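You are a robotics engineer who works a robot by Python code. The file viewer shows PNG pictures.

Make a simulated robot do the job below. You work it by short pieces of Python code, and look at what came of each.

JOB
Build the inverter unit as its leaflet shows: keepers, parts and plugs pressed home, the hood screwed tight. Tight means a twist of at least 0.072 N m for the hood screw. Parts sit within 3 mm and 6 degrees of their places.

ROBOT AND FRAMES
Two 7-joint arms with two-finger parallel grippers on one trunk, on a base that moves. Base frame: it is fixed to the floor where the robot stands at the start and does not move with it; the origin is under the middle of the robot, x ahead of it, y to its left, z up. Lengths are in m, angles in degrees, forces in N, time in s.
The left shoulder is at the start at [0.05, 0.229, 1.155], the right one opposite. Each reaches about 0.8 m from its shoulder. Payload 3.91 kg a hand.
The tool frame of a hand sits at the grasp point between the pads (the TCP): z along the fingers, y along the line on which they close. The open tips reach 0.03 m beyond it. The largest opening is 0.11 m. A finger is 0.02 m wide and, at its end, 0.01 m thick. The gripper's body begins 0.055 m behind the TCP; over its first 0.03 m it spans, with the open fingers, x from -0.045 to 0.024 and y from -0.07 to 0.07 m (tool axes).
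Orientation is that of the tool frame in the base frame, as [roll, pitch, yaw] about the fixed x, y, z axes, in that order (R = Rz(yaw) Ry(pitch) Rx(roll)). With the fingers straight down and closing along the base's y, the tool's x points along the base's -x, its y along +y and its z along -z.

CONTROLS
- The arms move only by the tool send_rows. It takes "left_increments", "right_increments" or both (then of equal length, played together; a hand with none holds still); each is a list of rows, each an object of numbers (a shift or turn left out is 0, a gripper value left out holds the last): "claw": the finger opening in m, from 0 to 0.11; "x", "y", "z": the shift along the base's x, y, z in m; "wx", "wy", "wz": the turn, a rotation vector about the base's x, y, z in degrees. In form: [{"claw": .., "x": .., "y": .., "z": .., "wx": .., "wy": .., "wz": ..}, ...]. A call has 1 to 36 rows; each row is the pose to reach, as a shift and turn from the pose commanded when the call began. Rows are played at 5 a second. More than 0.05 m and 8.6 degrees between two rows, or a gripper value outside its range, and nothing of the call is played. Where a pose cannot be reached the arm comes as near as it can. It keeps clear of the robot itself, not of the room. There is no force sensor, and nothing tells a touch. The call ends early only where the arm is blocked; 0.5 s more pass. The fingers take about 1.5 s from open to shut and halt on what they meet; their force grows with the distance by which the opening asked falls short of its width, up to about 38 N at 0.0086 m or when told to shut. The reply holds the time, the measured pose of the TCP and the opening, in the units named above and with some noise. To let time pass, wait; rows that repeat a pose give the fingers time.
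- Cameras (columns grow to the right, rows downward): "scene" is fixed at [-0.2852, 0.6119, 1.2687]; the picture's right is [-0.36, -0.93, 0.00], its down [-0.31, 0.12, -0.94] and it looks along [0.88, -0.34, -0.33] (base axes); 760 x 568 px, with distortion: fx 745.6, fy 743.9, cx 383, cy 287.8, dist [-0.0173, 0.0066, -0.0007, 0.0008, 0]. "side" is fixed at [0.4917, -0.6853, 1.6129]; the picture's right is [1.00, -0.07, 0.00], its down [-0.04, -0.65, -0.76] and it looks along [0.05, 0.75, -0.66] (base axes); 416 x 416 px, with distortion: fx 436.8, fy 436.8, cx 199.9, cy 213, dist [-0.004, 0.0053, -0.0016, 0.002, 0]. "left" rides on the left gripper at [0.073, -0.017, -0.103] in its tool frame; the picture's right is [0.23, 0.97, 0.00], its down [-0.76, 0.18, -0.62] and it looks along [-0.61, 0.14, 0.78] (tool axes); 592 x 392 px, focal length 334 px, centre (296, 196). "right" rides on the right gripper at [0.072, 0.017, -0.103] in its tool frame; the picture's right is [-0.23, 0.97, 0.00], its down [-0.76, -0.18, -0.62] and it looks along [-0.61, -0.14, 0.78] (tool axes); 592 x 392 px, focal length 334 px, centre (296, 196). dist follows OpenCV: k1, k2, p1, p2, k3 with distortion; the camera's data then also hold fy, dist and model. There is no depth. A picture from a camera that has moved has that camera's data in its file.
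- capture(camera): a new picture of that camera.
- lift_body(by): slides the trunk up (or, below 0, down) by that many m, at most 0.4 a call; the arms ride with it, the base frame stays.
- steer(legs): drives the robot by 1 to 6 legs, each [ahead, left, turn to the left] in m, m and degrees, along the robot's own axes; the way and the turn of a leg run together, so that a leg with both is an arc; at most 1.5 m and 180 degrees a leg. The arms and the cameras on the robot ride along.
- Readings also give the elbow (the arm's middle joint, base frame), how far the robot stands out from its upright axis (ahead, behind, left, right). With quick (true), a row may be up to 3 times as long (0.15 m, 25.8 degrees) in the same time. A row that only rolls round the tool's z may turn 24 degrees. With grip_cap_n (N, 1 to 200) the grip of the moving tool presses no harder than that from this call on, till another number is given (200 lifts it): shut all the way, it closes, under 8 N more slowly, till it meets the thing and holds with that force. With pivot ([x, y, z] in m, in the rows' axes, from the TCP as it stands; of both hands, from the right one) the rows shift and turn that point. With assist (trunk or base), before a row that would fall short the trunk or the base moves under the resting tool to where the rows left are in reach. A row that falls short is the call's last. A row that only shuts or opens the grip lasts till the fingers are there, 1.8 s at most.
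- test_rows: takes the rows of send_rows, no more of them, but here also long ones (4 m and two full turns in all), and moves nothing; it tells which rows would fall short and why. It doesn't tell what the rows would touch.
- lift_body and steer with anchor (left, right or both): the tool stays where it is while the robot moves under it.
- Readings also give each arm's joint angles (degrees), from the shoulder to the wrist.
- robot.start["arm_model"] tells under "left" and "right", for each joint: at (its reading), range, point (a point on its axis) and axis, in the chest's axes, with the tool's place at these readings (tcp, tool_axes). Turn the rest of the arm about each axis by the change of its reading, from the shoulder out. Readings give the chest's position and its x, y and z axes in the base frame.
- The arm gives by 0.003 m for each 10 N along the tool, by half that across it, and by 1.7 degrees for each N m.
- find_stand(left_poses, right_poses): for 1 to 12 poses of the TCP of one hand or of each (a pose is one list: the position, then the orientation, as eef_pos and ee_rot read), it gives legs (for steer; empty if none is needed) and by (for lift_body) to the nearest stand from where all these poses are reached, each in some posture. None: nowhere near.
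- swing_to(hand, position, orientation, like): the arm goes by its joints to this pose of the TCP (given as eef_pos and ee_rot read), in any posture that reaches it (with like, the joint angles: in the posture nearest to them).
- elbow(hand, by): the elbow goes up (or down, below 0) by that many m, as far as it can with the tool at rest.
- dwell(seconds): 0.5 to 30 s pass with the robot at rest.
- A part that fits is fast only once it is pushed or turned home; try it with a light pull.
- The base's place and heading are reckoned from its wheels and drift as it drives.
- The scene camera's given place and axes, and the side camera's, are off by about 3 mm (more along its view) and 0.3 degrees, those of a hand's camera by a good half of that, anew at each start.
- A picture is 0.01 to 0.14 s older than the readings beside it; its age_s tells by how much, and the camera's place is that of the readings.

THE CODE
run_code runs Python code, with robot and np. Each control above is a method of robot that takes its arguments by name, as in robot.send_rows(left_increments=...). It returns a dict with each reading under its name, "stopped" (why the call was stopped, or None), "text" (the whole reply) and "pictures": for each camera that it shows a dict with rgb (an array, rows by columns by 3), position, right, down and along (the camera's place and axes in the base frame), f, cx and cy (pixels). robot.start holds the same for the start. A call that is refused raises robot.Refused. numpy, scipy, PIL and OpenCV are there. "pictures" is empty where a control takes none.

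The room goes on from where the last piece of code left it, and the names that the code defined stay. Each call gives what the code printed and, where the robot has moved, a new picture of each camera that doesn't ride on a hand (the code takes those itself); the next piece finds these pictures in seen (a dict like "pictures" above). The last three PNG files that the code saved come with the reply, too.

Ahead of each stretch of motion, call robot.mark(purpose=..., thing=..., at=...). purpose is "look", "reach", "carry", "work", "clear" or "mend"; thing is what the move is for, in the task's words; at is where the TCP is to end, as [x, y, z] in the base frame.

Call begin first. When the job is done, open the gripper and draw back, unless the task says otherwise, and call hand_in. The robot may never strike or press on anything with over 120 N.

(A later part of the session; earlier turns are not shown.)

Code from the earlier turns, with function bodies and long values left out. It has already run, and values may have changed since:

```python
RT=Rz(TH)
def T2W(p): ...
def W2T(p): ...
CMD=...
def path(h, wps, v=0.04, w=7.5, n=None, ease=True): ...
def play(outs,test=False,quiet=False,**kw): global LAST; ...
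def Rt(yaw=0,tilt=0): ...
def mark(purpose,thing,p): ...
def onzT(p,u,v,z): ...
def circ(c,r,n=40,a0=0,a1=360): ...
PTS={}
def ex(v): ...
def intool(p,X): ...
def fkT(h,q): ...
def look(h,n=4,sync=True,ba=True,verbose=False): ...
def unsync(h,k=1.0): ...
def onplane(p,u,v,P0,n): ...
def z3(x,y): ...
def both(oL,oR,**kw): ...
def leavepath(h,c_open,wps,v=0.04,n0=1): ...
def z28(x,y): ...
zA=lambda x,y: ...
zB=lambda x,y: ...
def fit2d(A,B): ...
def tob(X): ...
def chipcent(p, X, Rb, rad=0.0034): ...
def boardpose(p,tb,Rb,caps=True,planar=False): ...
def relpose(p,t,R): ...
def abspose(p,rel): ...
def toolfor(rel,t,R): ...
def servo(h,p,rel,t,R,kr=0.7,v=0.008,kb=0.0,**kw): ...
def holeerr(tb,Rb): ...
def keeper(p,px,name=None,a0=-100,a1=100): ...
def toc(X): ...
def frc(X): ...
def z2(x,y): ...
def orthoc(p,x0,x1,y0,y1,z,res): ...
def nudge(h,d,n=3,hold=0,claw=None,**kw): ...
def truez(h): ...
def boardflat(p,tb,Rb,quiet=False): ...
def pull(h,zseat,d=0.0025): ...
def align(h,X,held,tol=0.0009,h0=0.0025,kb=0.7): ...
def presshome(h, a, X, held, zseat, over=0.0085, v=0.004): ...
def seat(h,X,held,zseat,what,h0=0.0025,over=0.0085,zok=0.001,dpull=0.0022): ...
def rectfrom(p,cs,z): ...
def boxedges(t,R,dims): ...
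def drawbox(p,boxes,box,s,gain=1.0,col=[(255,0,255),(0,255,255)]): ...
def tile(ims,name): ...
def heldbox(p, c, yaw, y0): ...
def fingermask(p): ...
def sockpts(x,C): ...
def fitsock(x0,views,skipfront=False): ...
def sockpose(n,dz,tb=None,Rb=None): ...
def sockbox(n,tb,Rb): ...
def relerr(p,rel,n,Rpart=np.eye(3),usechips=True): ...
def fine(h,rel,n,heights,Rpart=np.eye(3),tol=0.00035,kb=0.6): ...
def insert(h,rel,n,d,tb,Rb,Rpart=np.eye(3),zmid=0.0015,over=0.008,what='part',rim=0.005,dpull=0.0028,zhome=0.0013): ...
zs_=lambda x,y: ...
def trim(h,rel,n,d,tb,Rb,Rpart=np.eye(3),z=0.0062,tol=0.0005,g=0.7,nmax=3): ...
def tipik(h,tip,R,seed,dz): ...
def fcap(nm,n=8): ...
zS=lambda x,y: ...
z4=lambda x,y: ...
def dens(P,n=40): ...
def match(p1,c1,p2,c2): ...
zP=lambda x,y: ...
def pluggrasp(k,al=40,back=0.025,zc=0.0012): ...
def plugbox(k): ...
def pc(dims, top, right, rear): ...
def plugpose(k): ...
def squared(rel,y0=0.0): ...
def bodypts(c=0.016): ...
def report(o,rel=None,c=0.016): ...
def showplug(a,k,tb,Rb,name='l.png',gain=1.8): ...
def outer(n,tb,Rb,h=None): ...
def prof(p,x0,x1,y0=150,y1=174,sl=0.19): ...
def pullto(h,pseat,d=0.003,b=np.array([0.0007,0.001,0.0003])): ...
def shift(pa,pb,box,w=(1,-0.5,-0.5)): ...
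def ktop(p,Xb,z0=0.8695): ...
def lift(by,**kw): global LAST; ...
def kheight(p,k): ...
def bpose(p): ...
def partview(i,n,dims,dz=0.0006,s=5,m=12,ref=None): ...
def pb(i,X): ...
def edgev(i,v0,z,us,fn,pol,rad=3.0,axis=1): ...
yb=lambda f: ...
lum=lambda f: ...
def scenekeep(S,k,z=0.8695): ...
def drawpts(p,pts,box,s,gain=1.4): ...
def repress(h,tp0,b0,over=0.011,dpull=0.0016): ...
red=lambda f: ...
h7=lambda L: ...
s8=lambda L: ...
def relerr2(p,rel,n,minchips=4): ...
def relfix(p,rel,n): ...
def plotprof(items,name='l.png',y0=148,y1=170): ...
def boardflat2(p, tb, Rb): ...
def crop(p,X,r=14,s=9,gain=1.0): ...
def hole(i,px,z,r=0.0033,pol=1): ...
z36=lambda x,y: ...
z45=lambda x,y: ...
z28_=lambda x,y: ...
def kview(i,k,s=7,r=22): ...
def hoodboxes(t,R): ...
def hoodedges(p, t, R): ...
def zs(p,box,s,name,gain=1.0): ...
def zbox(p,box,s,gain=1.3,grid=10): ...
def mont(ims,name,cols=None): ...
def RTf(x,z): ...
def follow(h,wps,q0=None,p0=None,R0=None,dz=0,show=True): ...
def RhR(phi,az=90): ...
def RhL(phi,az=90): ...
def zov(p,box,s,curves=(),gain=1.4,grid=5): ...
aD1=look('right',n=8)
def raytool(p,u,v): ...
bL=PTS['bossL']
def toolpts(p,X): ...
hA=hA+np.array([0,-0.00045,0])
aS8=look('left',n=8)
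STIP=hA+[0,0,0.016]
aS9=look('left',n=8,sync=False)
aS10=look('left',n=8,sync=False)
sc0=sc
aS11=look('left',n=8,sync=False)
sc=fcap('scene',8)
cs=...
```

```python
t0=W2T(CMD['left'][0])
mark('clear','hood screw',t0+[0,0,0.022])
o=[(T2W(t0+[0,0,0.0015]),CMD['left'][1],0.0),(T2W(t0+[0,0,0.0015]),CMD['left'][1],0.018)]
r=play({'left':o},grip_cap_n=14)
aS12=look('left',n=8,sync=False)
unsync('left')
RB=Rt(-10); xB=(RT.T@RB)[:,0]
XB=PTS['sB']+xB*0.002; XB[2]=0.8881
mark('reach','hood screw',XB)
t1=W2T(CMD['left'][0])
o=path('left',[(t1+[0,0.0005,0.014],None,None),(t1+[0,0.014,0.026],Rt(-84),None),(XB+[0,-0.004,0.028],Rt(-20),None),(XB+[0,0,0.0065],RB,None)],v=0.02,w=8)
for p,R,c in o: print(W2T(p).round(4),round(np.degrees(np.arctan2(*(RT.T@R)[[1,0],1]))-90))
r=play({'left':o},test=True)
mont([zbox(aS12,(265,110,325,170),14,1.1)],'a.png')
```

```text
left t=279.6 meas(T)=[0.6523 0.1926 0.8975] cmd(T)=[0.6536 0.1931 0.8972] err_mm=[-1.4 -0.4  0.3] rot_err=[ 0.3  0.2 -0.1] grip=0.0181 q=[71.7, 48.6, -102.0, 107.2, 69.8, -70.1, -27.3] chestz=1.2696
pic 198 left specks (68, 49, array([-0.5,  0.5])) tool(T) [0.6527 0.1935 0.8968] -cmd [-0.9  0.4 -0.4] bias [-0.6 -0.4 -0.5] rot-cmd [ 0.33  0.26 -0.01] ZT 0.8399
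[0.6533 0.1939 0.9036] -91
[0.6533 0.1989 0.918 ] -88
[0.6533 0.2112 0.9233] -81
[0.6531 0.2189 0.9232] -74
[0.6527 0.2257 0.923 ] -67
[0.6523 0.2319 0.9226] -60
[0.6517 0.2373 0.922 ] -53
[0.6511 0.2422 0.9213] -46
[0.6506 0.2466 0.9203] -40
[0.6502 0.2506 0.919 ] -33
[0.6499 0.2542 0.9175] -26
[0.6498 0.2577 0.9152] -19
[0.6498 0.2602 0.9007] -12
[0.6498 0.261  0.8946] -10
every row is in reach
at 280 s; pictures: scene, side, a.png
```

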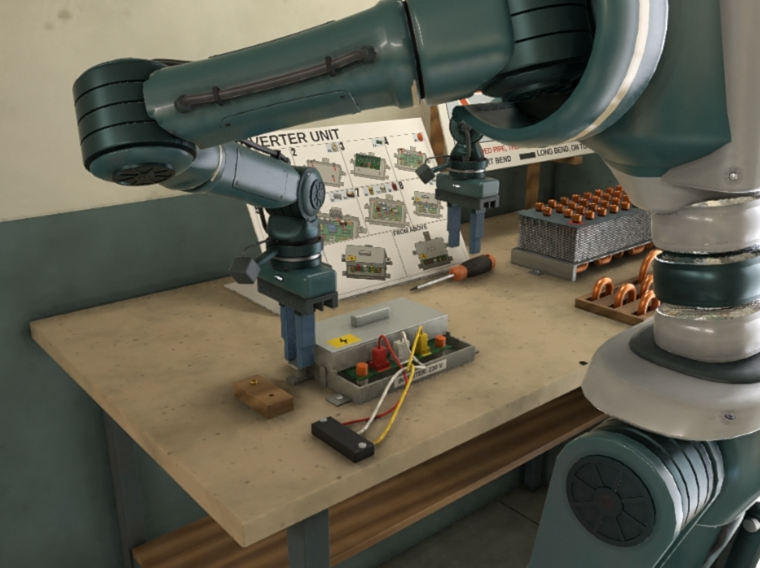

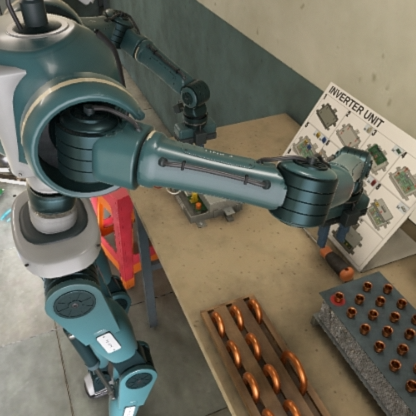

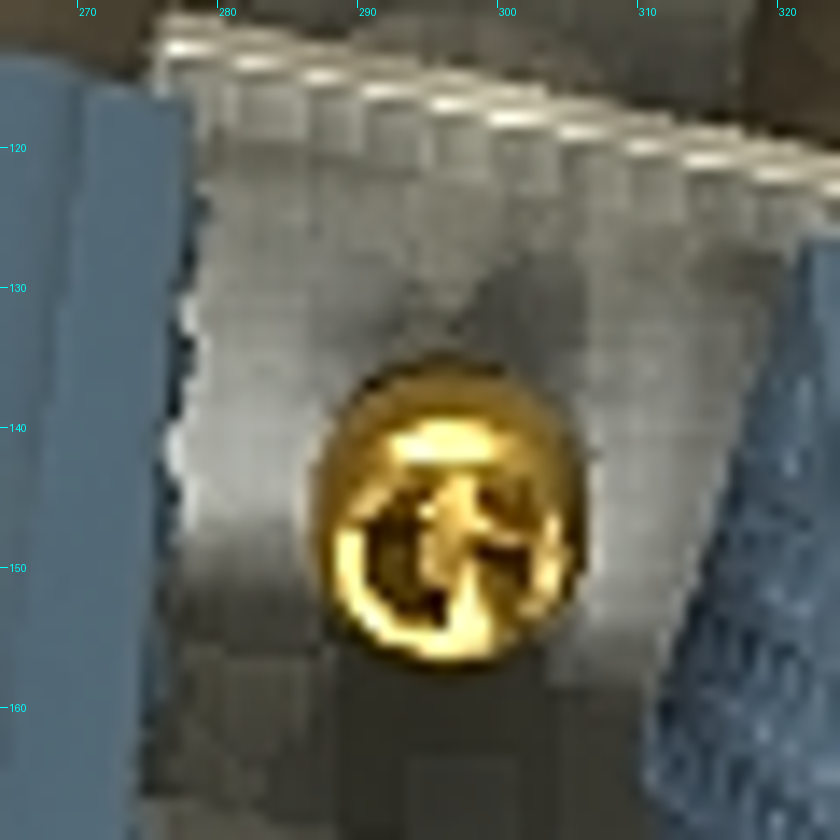

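```python
r=play({'left':o})
aT1=look('left',n=8)
scA=fcap('scene',16)
print('screw in tool',intool(aT1,PTS['sB']))
mont([zbox(aT1,(250,100,350,180),10,1.1),zbox(scA,(280,340,320,380),20,1.5,5)],'a.png')
```

```text
left t=283.1 meas(T)=[0.6481 0.2584 0.8948] cmd(T)=[0.6498 0.261  0.8946] err_mm=[-1.7 -2.7  0.2] rot_err=[-0.03  0.41 -0.2 ] grip=0.0181 q=[66.6, 58.8, -96.2, 107.0, 69.9, -69.2, 42.0] chestz=1.2725
pic 199 left specks (43, 29, array([1.8, 0.6])) tool(T) [0.6496 0.2596 0.8959] -cmd [-0.3 -1.4  1.3] bias [-0.3 -1.4  1.3] rot-cmd [-0.    0.3  -0.27] ZT 0.8399
screw in tool [-0.0022  0.0015  0.0338]
at 283 s; pictures: scene, side, a.png
```

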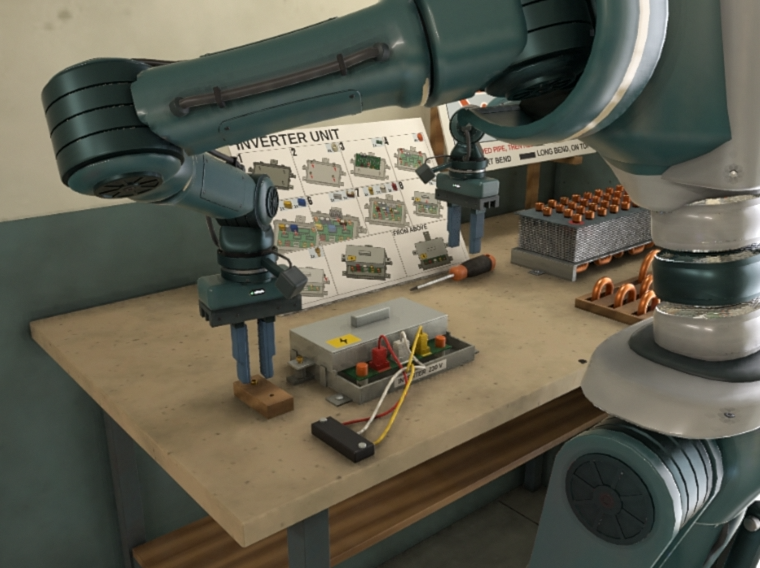

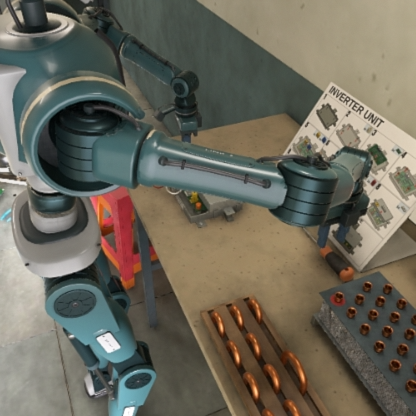

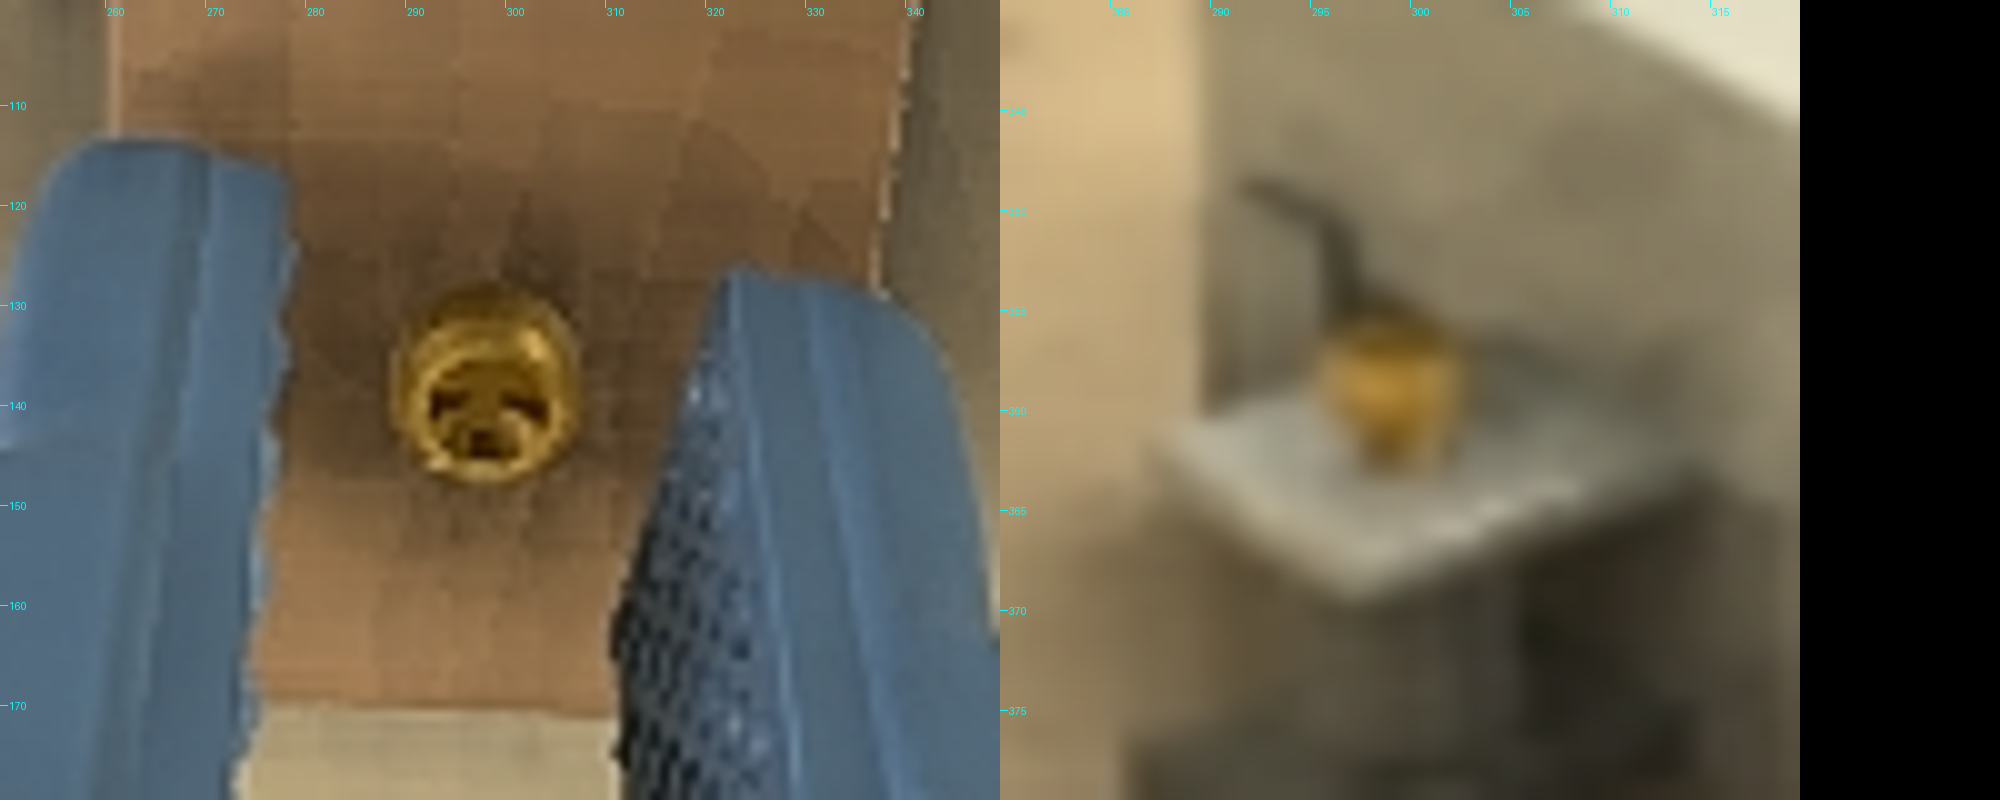

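```python
yB=(RT.T@RB)[:,1]
r=nudge('left',yB*0.0015+[0,0,-0.0082],n=4)
aT2=look('left',n=8)
print('screw in tool',intool(aT2,PTS['sB']))
```

```text
left t=284.3 meas(T)=[0.6502 0.262  0.8883] cmd(T)=[0.6498 0.2611 0.8877] err_mm=[0.4 0.9 0.6] rot_err=[ 0.05  0.3  -0.2 ] grip=0.0181 q=[65.8, 58.6, -96.4, 105.8, 69.5, -68.2, 41.2] chestz=1.2726
pic 200 left specks (44, 37, array([-0.5, -0.1])) tool(T) [0.6504 0.2628 0.8882] -cmd [0.5 1.7 0.6] bias [0.3 0.3 1.8] rot-cmd [ 0.02  0.26 -0.39] ZT 0.8399
screw in tool [-0.0019 -0.0018  0.0262]
at 284 s; pictures: scene, side
```

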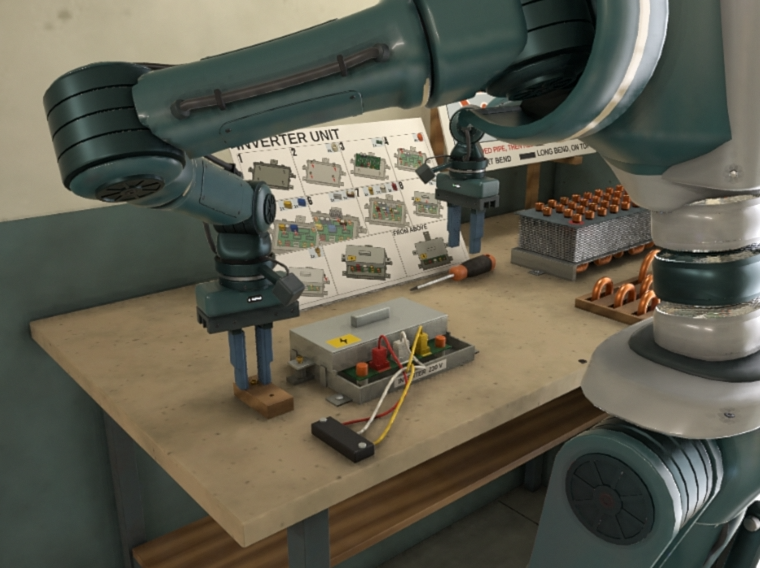

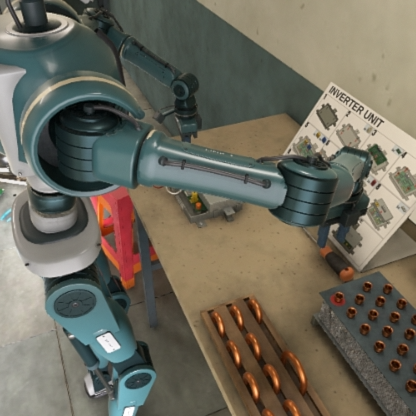

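```python
r=nudge('left',-yB*0.0015,n=2)
aT3=look('left',n=8)
print('screw in tool',intool(aT3,PTS['sB']))
```

```text
left t=284.8 meas(T)=[0.6502 0.2618 0.8884] cmd(T)=[0.6501 0.2613 0.8882] err_mm=[0.  0.5 0.2] rot_err=[ 0.04  0.2  -0.3 ] grip=0.0178 q=[65.8, 58.5, -96.3, 105.8, 69.4, -68.3, 41.4] chestz=1.2726
pic 201 left specks (42, 37, array([-0.1,  0.3])) tool(T) [0.6503 0.2626 0.8883] -cmd [0.2 1.3 0. ] bias [0.4 1.6 1.9] rot-cmd [ 0.07  0.18 -0.33] ZT 0.8399
screw in tool [-0.0019 -0.0016  0.0263]
at 285 s; pictures: scene, side
```

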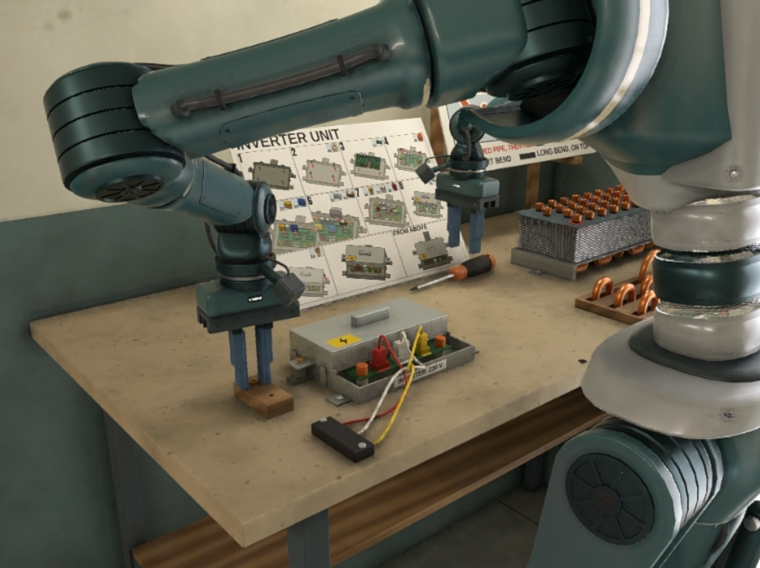

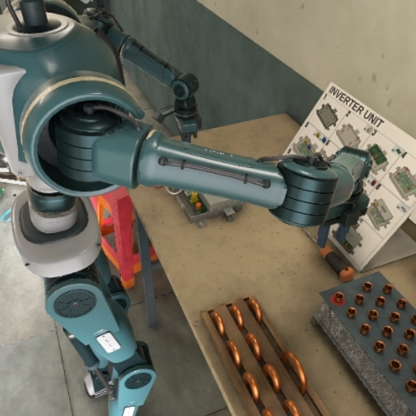

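```python
t0=W2T(CMD['left'][0])-yB*0.0009
o=[(T2W(t0),CMD['left'][1],0.018),(T2W(t0),CMD['left'][1],0.0)]
r=play({'left':o},grip_cap_n=14)
aT4=look('left',n=8)
print('screw in tool',intool(aT4,PTS['sB']))
hB=intool(aT4,PTS['sB'])
cs=[toolpts(aT4,circ(hB+[0,0,0.004],0.0045,24)),toolpts(aT4,circ(hB,0.0035,24))]
mont([zov(aT4,(275,115,315,165),18,cs,1.3)],'a.png')
```

```text
left t=285.9 meas(T)=[0.6496 0.2608 0.8879] cmd(T)=[0.6501 0.2617 0.8883] err_mm=[-0.5 -0.9 -0.4] rot_err=[ 0.2  -0.03 -0.1 ] grip=0.0079 q=[65.7, 58.4, -96.3, 106.2, 68.9, -68.3, 42.1] chestz=1.2725
pic 202 left specks (40, 35, array([ 0.2, -0.2])) tool(T) [0.6496 0.2601 0.8882] -cmd [-0.5 -1.6 -0.1] bias [-0.1 -0.1  1.8] rot-cmd [ 0.14  0.   -0.27] ZT 0.8399
screw in tool [-0.0021  0.0009  0.0262]
at 286 s; pictures: scene, side, a.png
```

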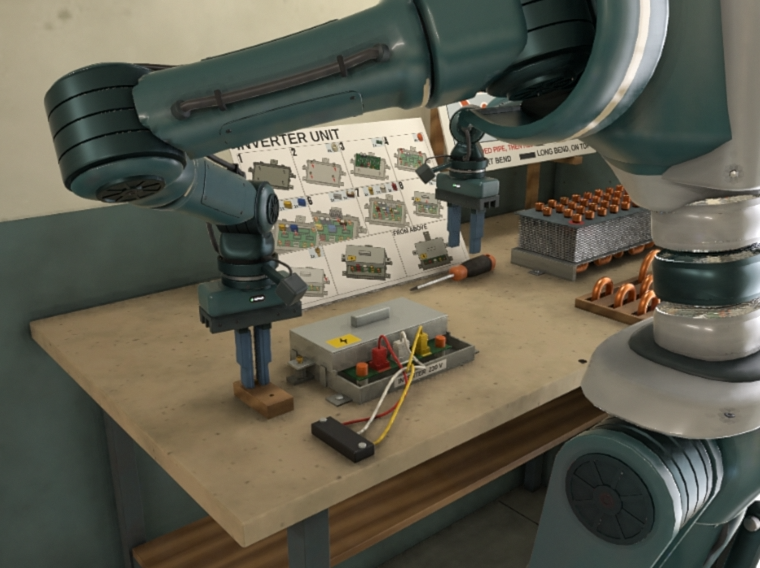

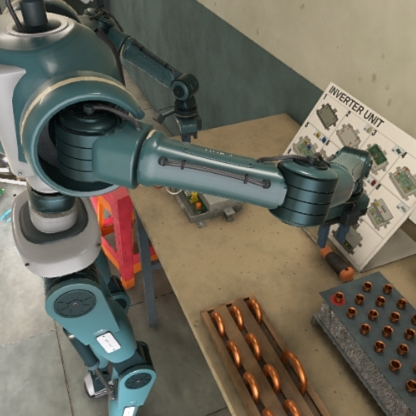

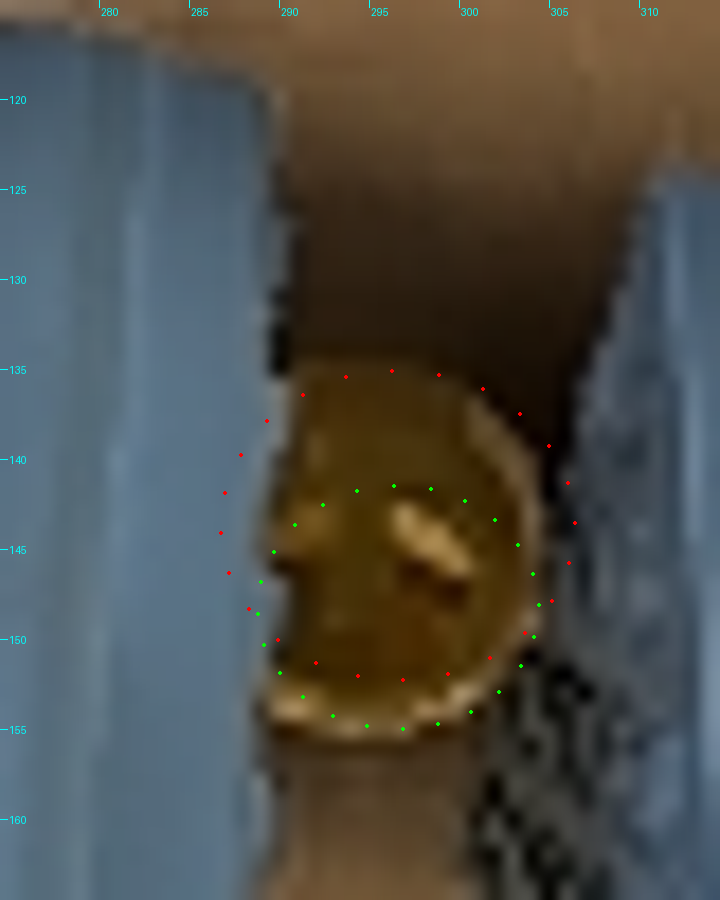

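```python
hB=np.array([-0.002,-0.0001,0.0262]); BTIP=hB+[0,0,0.016]
bR=PTS['bossR']; RBR=Rt(80)
XR=np.array([bR[0],bR[1],0.872])-(RT.T@RBR)@BTIP
print(XR)
t0=W2T(CMD['left'][0])
mark('carry','hood screw',[XR[0],XR[1],0.899])
o=path('left',[(t0+[0,0,0.018],None,None)],v=0.005,ease=False)
sv=[x.copy() if hasattr(x,'copy') else x for x in CMD['left']]
CMD['left']=[o[-1][0],o[-1][1],o[-1][2]]
o2=path('left',[(t0+[0,-0.012,0.05],Rt(-3),None),([0.652,0.16,0.965],Rt(18),None),([0.652,0.0,0.962],Rt(66),None),(XR+[0,0,0.028],Rt(78),None),(XR,RBR,None)],v=0.036,w=8)
CMD['left']=sv
o=o+o2
for p,R,c in o: print(W2T(p).round(4),round(np.degrees(np.arctan2(*(RT.T@R)[[1,0],1]))-90))
r=play({'left':o},test=True)
```

```text
[ 0.6509 -0.042   0.9142]
[0.6496 0.2601 0.8927] -10
[0.6496 0.2601 0.8972] -10
[0.6496 0.2601 0.9017] -10
[0.6496 0.2601 0.9062] -10
[0.6496 0.2575 0.918 ] -8
[0.6496 0.2453 0.9407] -2
[0.6504 0.2191 0.9538] 5
[0.6516 0.1853 0.9625] 12
[0.652  0.1553 0.965 ] 19
[0.652  0.13   0.9649] 26
[0.652  0.1062 0.9648] 33
[0.652  0.0833 0.9645] 40
[0.652  0.0609 0.964 ] 47
[0.652  0.0385 0.9634] 54
[0.652  0.0155 0.9626] 61
[ 0.6519 -0.0097  0.9607] 68
[ 0.651  -0.0386  0.9485] 75
[ 0.6509 -0.042   0.9267] 79
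[ 0.6509 -0.042   0.9142] 80
every row is in reach
at 286 s; pictures: scene, side
```

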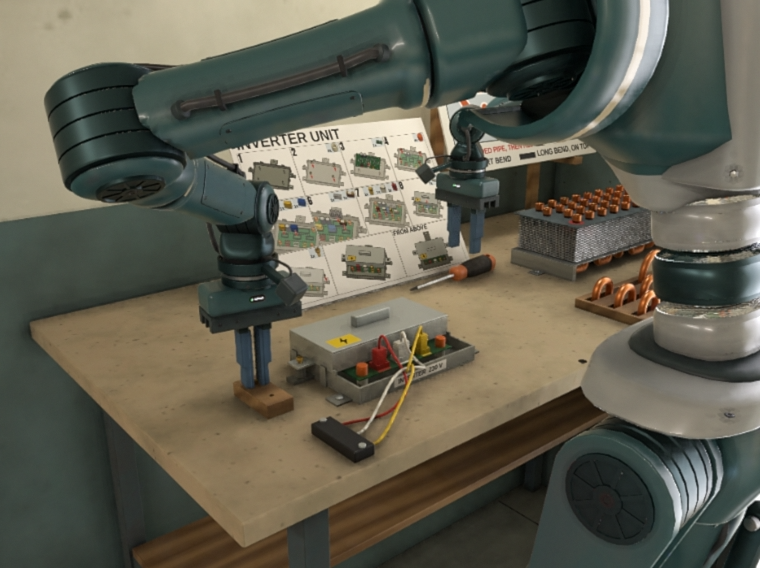

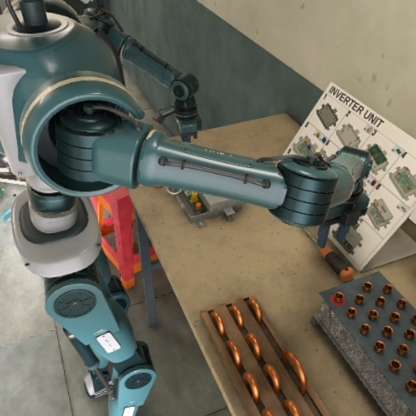

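```python
o=path('left',[(t0+[0,0,0.018],None,None)],v=0.005,ease=False)
sv=[x.copy() if hasattr(x,'copy') else x for x in CMD['left']]
CMD['left']=[o[-1][0],o[-1][1],o[-1][2]]
o2=path('left',[(t0+[0,-0.012,0.05],Rt(-3),None),([0.652,0.16,0.965],Rt(20),None),([0.652,0.0,0.962],Rt(70),None),(XR+[0,-0.002,0.028],Rt(80),None)],v=0.036,w=8)
CMD['left']=sv
o=o+o2+[(T2W(XR+[0,-0.002,0.016]),RBR,0.0),(T2W(XR+[0,-0.001,0.006]),RBR,0.0),(T2W(XR+[0,-0.001,0.001]),RBR,0.0)]
for p,R,c in o[-8:]: print(W2T(p).round(4),round(np.degrees(np.arctan2(*(RT.T@R)[[1,0],1]))-90))
r=play({'left':o})
aT5=look('left',n=8)
print('tip',toolpts(aT5,BTIP),bR)
cs=[toolpts(aT5,circ(BTIP,0.0024,24)),circ(bR+[0,0,0.002],0.00335,24),toolpts(aT5,circ(hB+[0,0,0.004],0.0045,24)),toolpts(aT5,circ(hB,0.0035,24))]
sd=fcap('side',8)
mont([zov(aT5,(275,110,315,160),18,cs,1.2),zov(sd,(212,185,247,225),22,cs,1.4)],'a.png')
```

```text
[0.652  0.0444 0.9635] 57
[0.652  0.0203 0.9628] 64
[ 0.652  -0.006   0.9611] 71
[ 0.6512 -0.0336  0.9479] 78
[ 0.6509 -0.044   0.9422] 80
[ 0.6509 -0.044   0.9302] 80
[ 0.6509 -0.043   0.9202] 80
[ 0.6509 -0.043   0.9152] 80
left t=290.6 meas(T)=[ 0.6512 -0.0418  0.9145] cmd(T)=[ 0.6509 -0.043   0.9152] err_mm=[ 0.3  1.2 -0.7] rot_err=[-0.41 -0.03 -0.4 ] grip=0.0079 q=[63.9, 10.3, -89.6, 90.0, 64.2, -85.4, 160.0] chestz=1.2702
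pic 203 left specks (52, 46, array([0.1, 0.2])) tool(T) [ 0.6511 -0.043   0.9151] -cmd [ 0.2 -0.  -0.1] bias [ 0.1 -0.1  1.7] rot-cmd [-0.41 -0.09 -0.3 ] ZT 0.8399
tip [[ 0.6516 -0.0414  0.8729]] [ 0.6513 -0.04    0.8618]
at 291 s; pictures: scene, side, a.png
```

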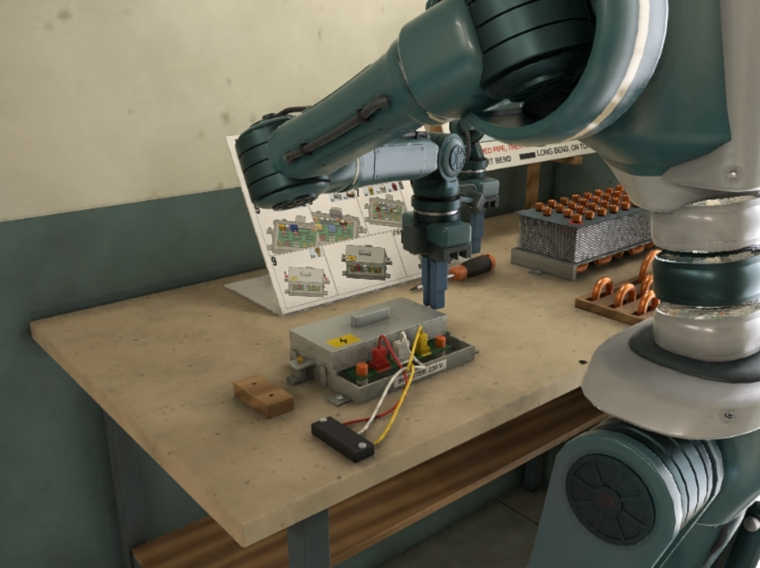

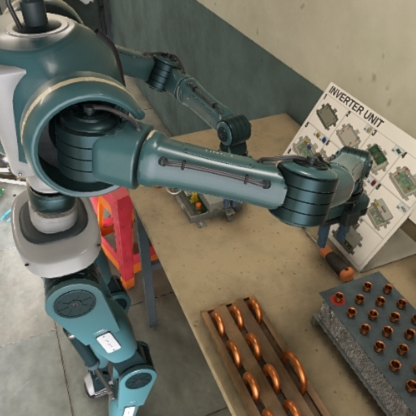

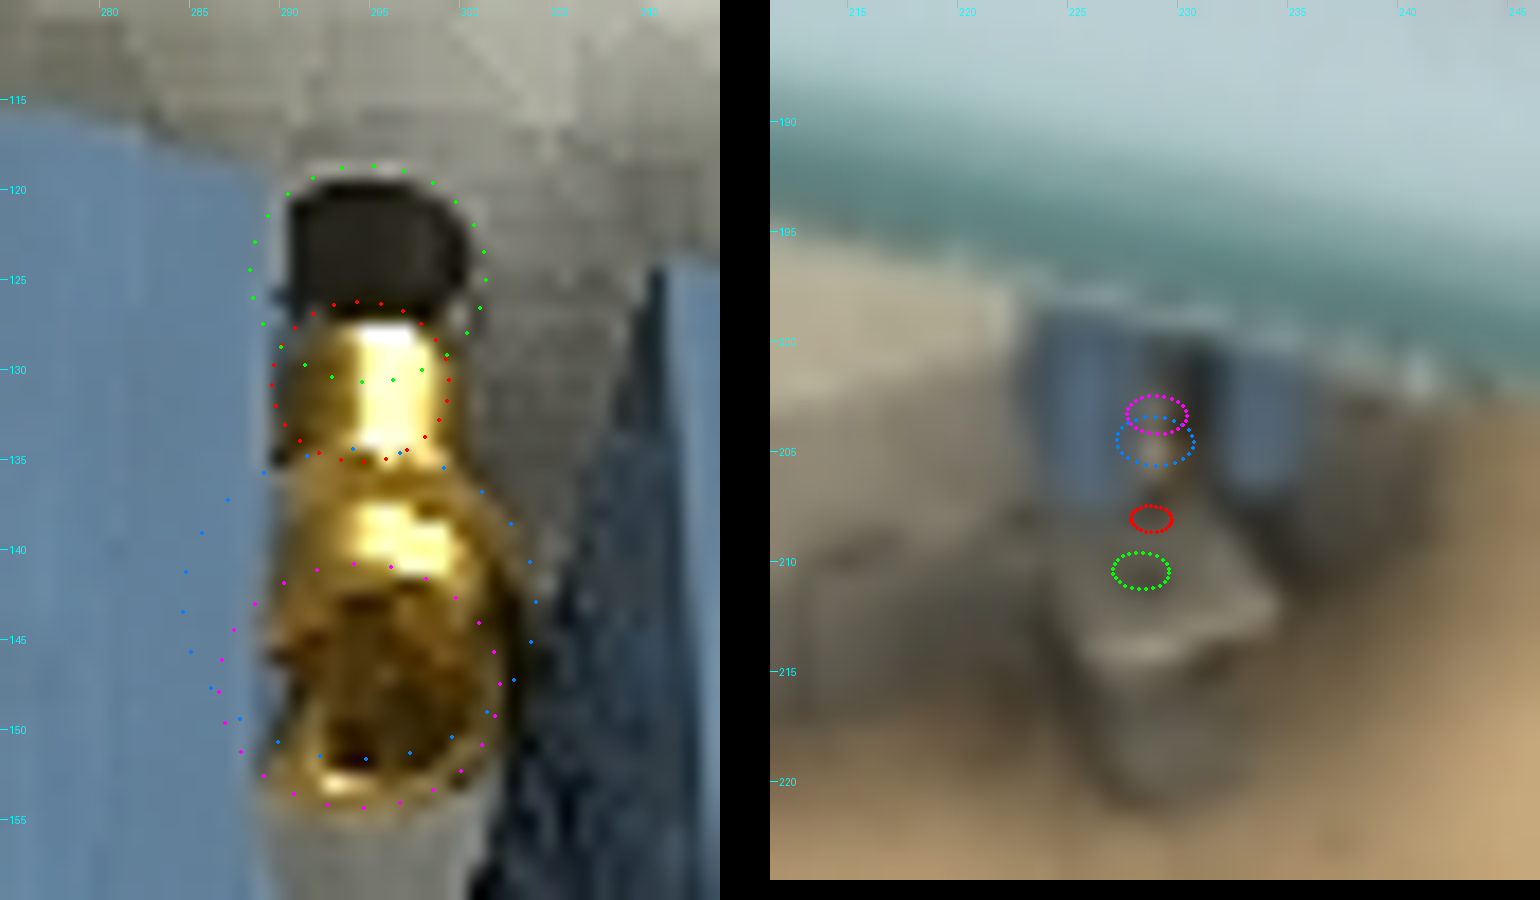

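```python
BTIP=BTIP+[-0.0002,0.0003,0]
r=nudge('left',[0,0.0009,-0.008],n=4)
aT6=look('left',n=8)
print('tip',toolpts(aT6,BTIP),bR)
cs=[toolpts(aT6,circ(BTIP,0.0024,24)),circ(bR+[0,0,0.002],0.00335,24),toolpts(aT6,circ(hB+[0,0,0.004],0.0045,24)),toolpts(aT6,circ(hB,0.0035,24))]
mont([zov(aT6,(275,110,315,160),18,cs,1.2)],'a.png')
```

```text
left t=291.8 meas(T)=[ 0.6518 -0.0425  0.9077] cmd(T)=[ 0.6511 -0.0421  0.9071] err_mm=[ 0.7 -0.4  0.6] rot_err=[-0.31 -0.05 -0.1 ] grip=0.0079 q=[63.2, 10.2, -89.9, 89.1, 63.6, -84.7, 159.4] chestz=1.2702
pic 204 left specks (47, 45, array([-0. ,  0.8])) tool(T) [ 0.6522 -0.0425  0.9073] -cmd [ 1.1 -0.3  0.2] bias [ 1.2 -0.4  1.9] rot-cmd [-0.35 -0.1  -0.24] ZT 0.8399
tip [[ 0.6525 -0.0405  0.8651]] [ 0.6513 -0.04    0.8618]
at 292 s; pictures: scene, side, a.png
```

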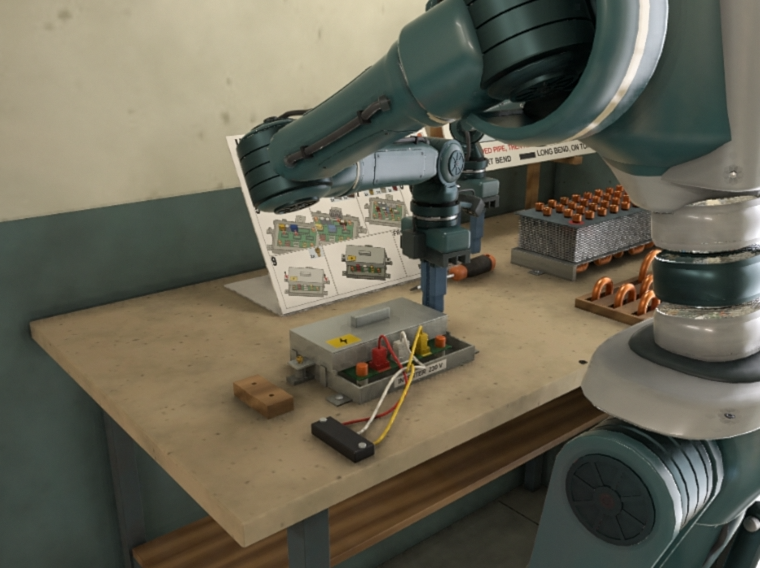

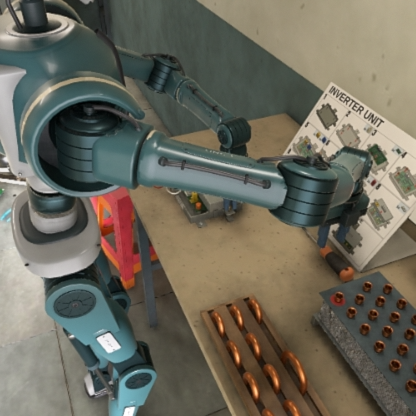

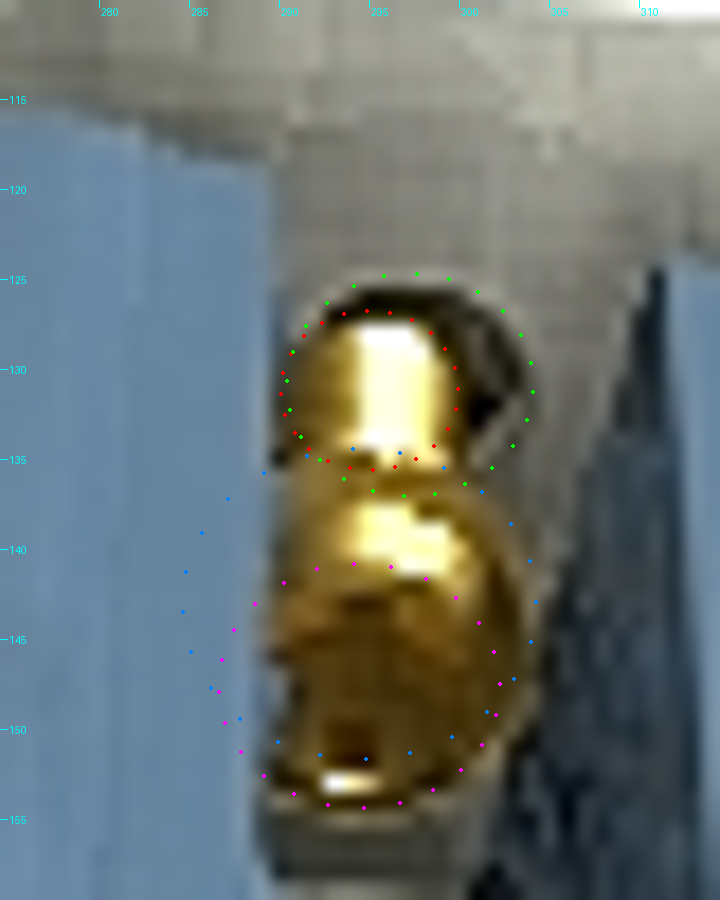

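```python
t0=W2T(CMD['left'][0])
o=[(T2W(t0+[-0.0012,0.0003,-0.0004]),CMD['left'][1],0.0),(T2W(t0+[-0.0013,0.0003,-0.0012]),CMD['left'][1],0.0),(T2W(t0+[-0.0013,0.0003,-0.0024]),CMD['left'][1],0.0)]
r=play({'left':o})
aT7=look('left',n=8)
print('tip',toolpts(aT7,BTIP),bR, shift(aT6,aT7,(290,137,304,155),w=(0.5,0.5,-0.5)))
cs=[toolpts(aT7,circ(BTIP,0.0024,24)),circ(bR+[0,0,0.002],0.00335,24),toolpts(aT7,circ(hB+[0,0,0.004],0.0045,24)),toolpts(aT7,circ(hB,0.0035,24))]
mont([zov(aT7,(275,110,315,160),18,cs,1.2)],'a.png')
```

```text
left t=292.8 meas(T)=[ 0.65   -0.0415  0.9026] cmd(T)=[ 0.6509 -0.0422  0.9049] err_mm=[-0.9  0.7 -2.3] rot_err=[-0.35 -0.24 -0.2 ] grip=0.0079 q=[62.8, 10.3, -90.2, 89.3, 63.2, -84.4, 159.6] chestz=1.2703
pic 205 left specks (50, 47, array([-0.5, -0.9])) tool(T) [ 0.6497 -0.0425  0.9041] -cmd [-1.2 -0.3 -0.8] bias [ 0.  -0.7  1.1] rot-cmd [-0.41 -0.12 -0.28] ZT 0.8399
tip [[ 0.65   -0.0406  0.8619]] [ 0.6513 -0.04    0.8618] [-0.02 -0.07]
at 293 s; pictures: scene, side, a.png
```

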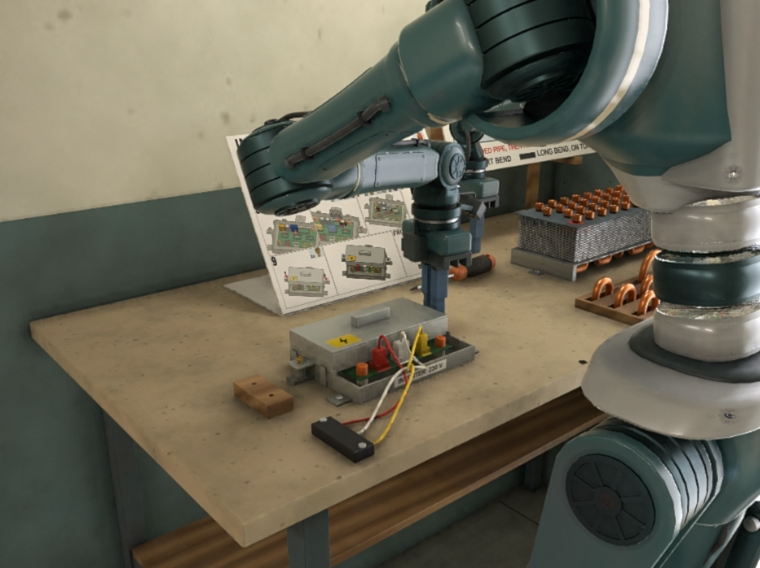

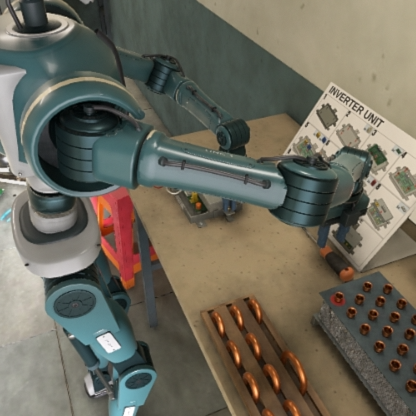

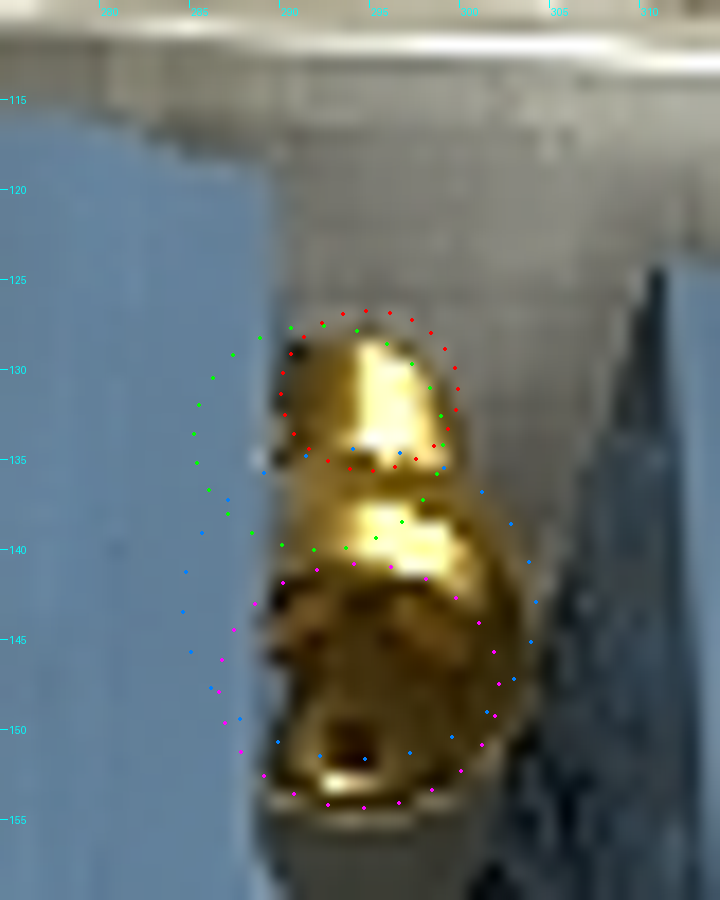

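```python
t0=W2T(CMD['left'][0])
o=[(T2W(t0+[0.0008,0.0005,0.0]),CMD['left'][1],0.0),(T2W(t0+[0.0009,0.0006,-0.0006]),CMD['left'][1],0.0),(T2W(t0+[0.0009,0.0006,-0.0018]),CMD['left'][1],0.0)]
r=play({'left':o})
aT8=look('left',n=8,sync=False)
print('tip',toolpts(aT8,BTIP),bR, shift(aT6,aT8,(290,137,304,155),w=(0.5,0.5,-0.5)))
cs=[toolpts(aT8,circ(BTIP,0.0024,24)),circ(bR+[0,0,0.002],0.00335,24),toolpts(aT8,circ(hB+[0,0,0.004],0.0045,24)),toolpts(aT8,circ(hB,0.0035,24))]
mont([zov(aT8,(275,110,315,160),18,cs,1.2)],'a.png')
```

```text
left t=293.8 meas(T)=[ 0.6499 -0.0414  0.9021] cmd(T)=[ 0.6506 -0.0419  0.9023] err_mm=[-0.7  0.5 -0.2] rot_err=[-0.35 -0.24 -0.1 ] grip=0.0079 q=[62.7, 10.4, -90.2, 89.1, 63.1, -84.3, 159.4] chestz=1.2702
pic 206 left specks (51, 48, array([0.2, 0.1])) tool(T) [ 0.6509 -0.0413  0.9028] -cmd [0.3 0.5 0.4] bias [ 0.3 -0.2  1.6] rot-cmd [-0.4  -0.16 -0.24] ZT 0.8399
tip [[ 0.6512 -0.0394  0.8606]] [ 0.6513 -0.04    0.8618] [-0.03 -0.06]
at 294 s; pictures: scene, side, a.png
```

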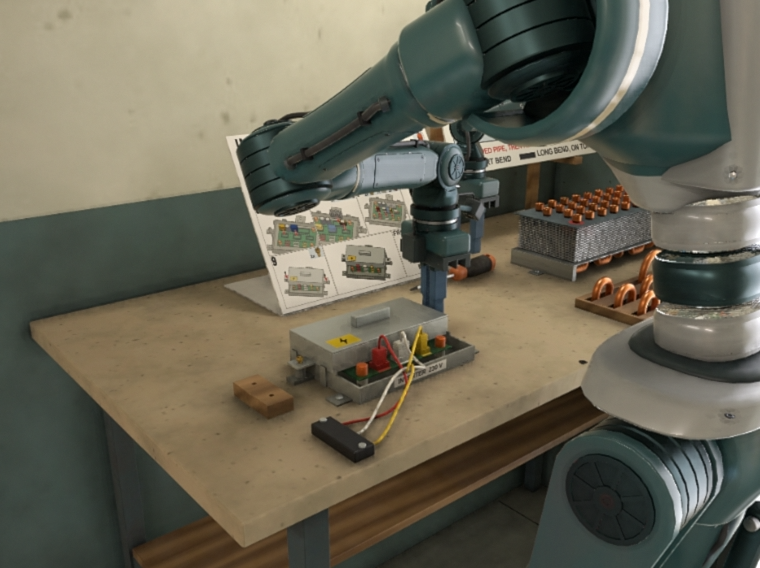

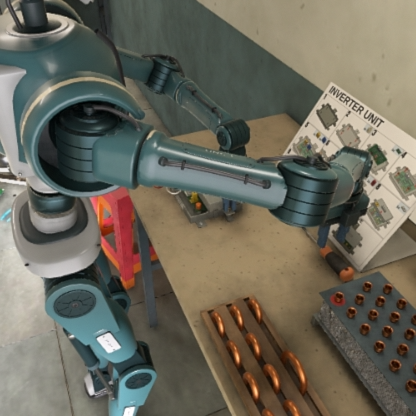

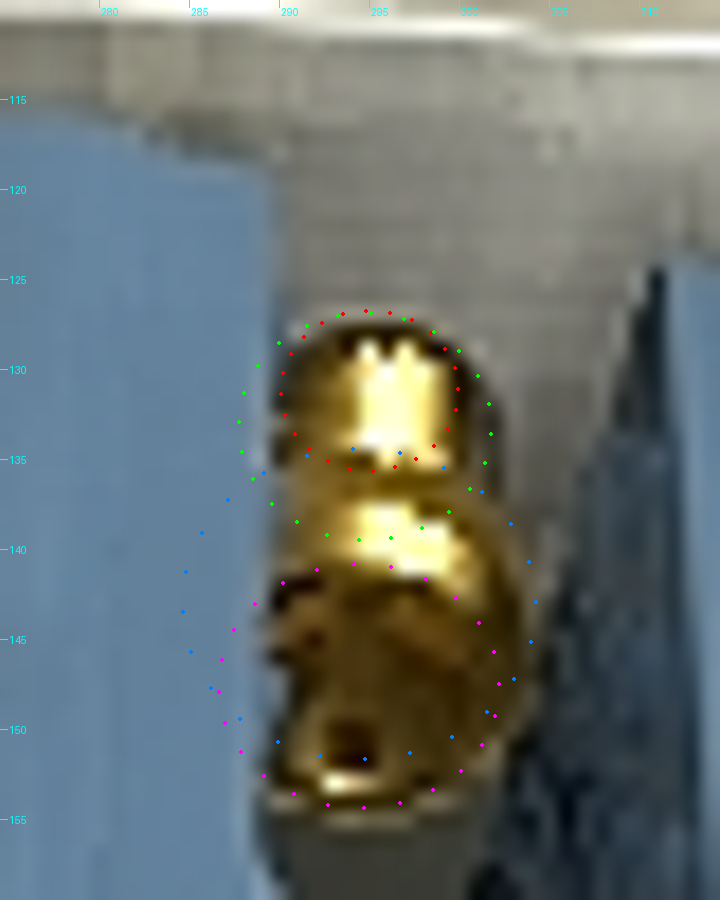

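```python
r=nudge('left',[0,-0.0004,-0.0056],n=4)
aT9=look('left',n=8,sync=False)
print('tip',toolpts(aT9,BTIP),bR, shift(aT6,aT9,(290,137,304,155),w=(0.5,0.5,-0.5)))
cs=[toolpts(aT9,circ(BTIP,0.0024,24)),circ(bR+[0,0,0.002],0.00335,24),toolpts(aT9,circ(hB+[0,0,0.004],0.0045,24)),toolpts(aT9,circ(hB,0.0035,24))]
mont([zov(aT9,(275,110,315,160),18,cs,1.2)],'a.png')
```

```text
left t=294.7 meas(T)=[ 0.651  -0.0423  0.8981] cmd(T)=[ 0.6506 -0.0423  0.8967] err_mm=[ 0.4 -0.1  1.4] rot_err=[-0.33 -0.14 -0.2 ] grip=0.0079 q=[62.3, 10.1, -90.4, 88.3, 62.6, -83.9, 159.2] chestz=1.2703
pic 207 left specks (44, 43, array([-0.1,  0.4])) tool(T) [ 0.6513 -0.0419  0.8984] -cmd [0.7 0.4 1.7] bias [ 0.7 -0.4  2.8] rot-cmd [-0.32 -0.22 -0.25] ZT 0.8399
tip [[ 0.6517 -0.0399  0.8562]] [ 0.6513 -0.04    0.8618] [ 0.05 -0.09]
at 295 s; pictures: scene, side, a.png
```

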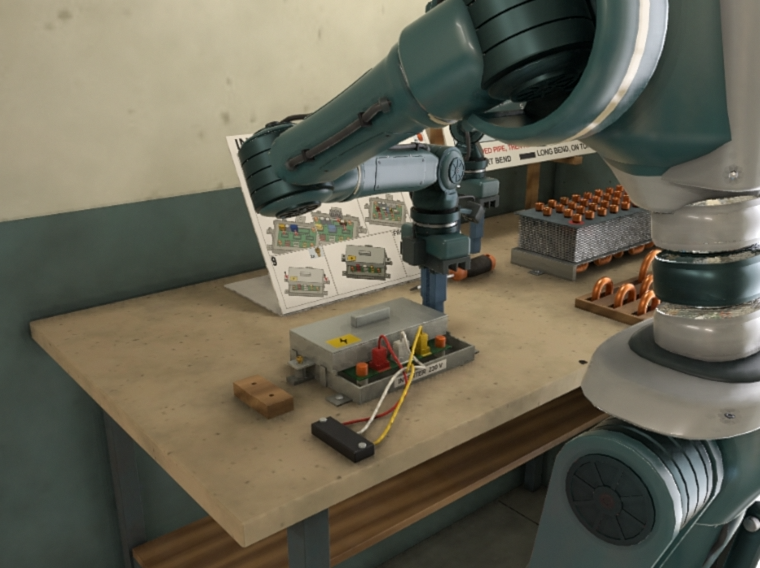

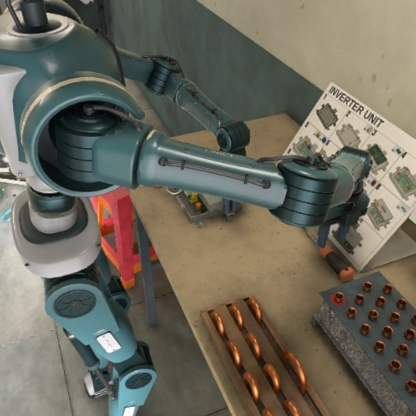

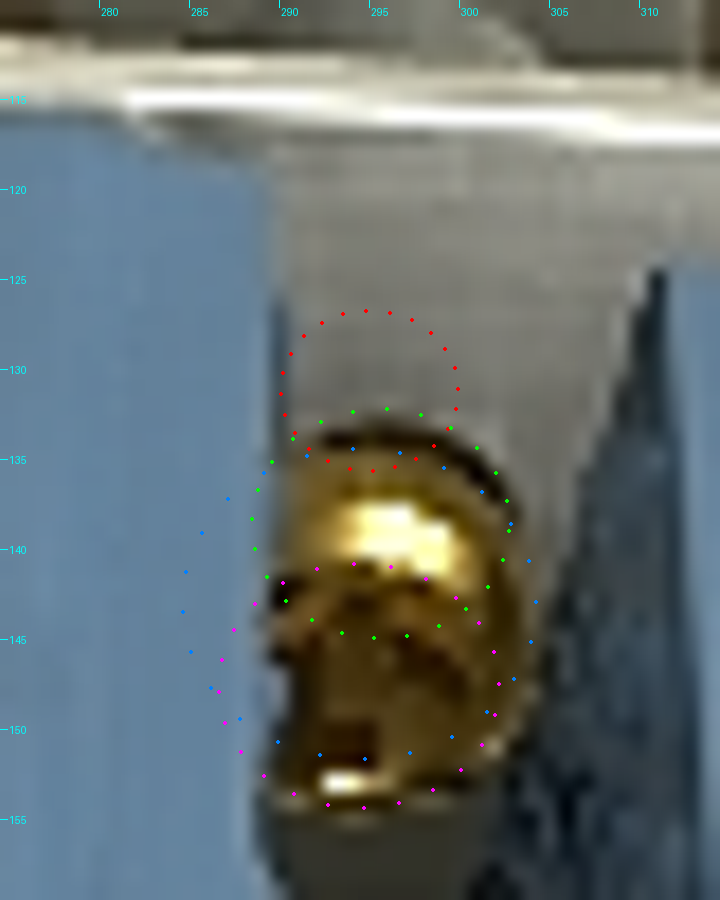

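```python
t0=W2T(CMD['left'][0])
mark('clear','hood screw',t0+[0,0,0.06])
o=[(T2W(t0+[0,0,0.001]),CMD['left'][1],0.018)]
r=play({'left':o},grip_cap_n=14)
aT10=look('left',n=12,sync=False)
mont([zbox(aT10,(265,110,325,170),14,1.2),zbox(aD1,(260,30,380,230),4.2,1.5)],'a.png')
print(onzT(aT10,295.5,148.5,0.8722))
```

```text
left t=295.5 meas(T)=[ 0.6506 -0.0424  0.8966] cmd(T)=[ 0.6506 -0.0423  0.8977] err_mm=[ 0.  -0.2 -1.1] rot_err=[-0.33 -0.14 -0.2 ] grip=0.0179 q=[62.2, 10.1, -90.5, 88.3, 62.5, -83.8, 159.3] chestz=1.2702
pic 208 left specks (41, 39, array([-0.9,  0.7])) tool(T) [ 0.6507 -0.0423  0.8971] -cmd [ 0.1 -0.  -0.6] bias [ 0.1 -0.7  0.5] rot-cmd [-0.34 -0.22 -0.25] ZT 0.8399
[ 0.6508 -0.0408  0.8722]
at 296 s; pictures: scene, side, a.png
```

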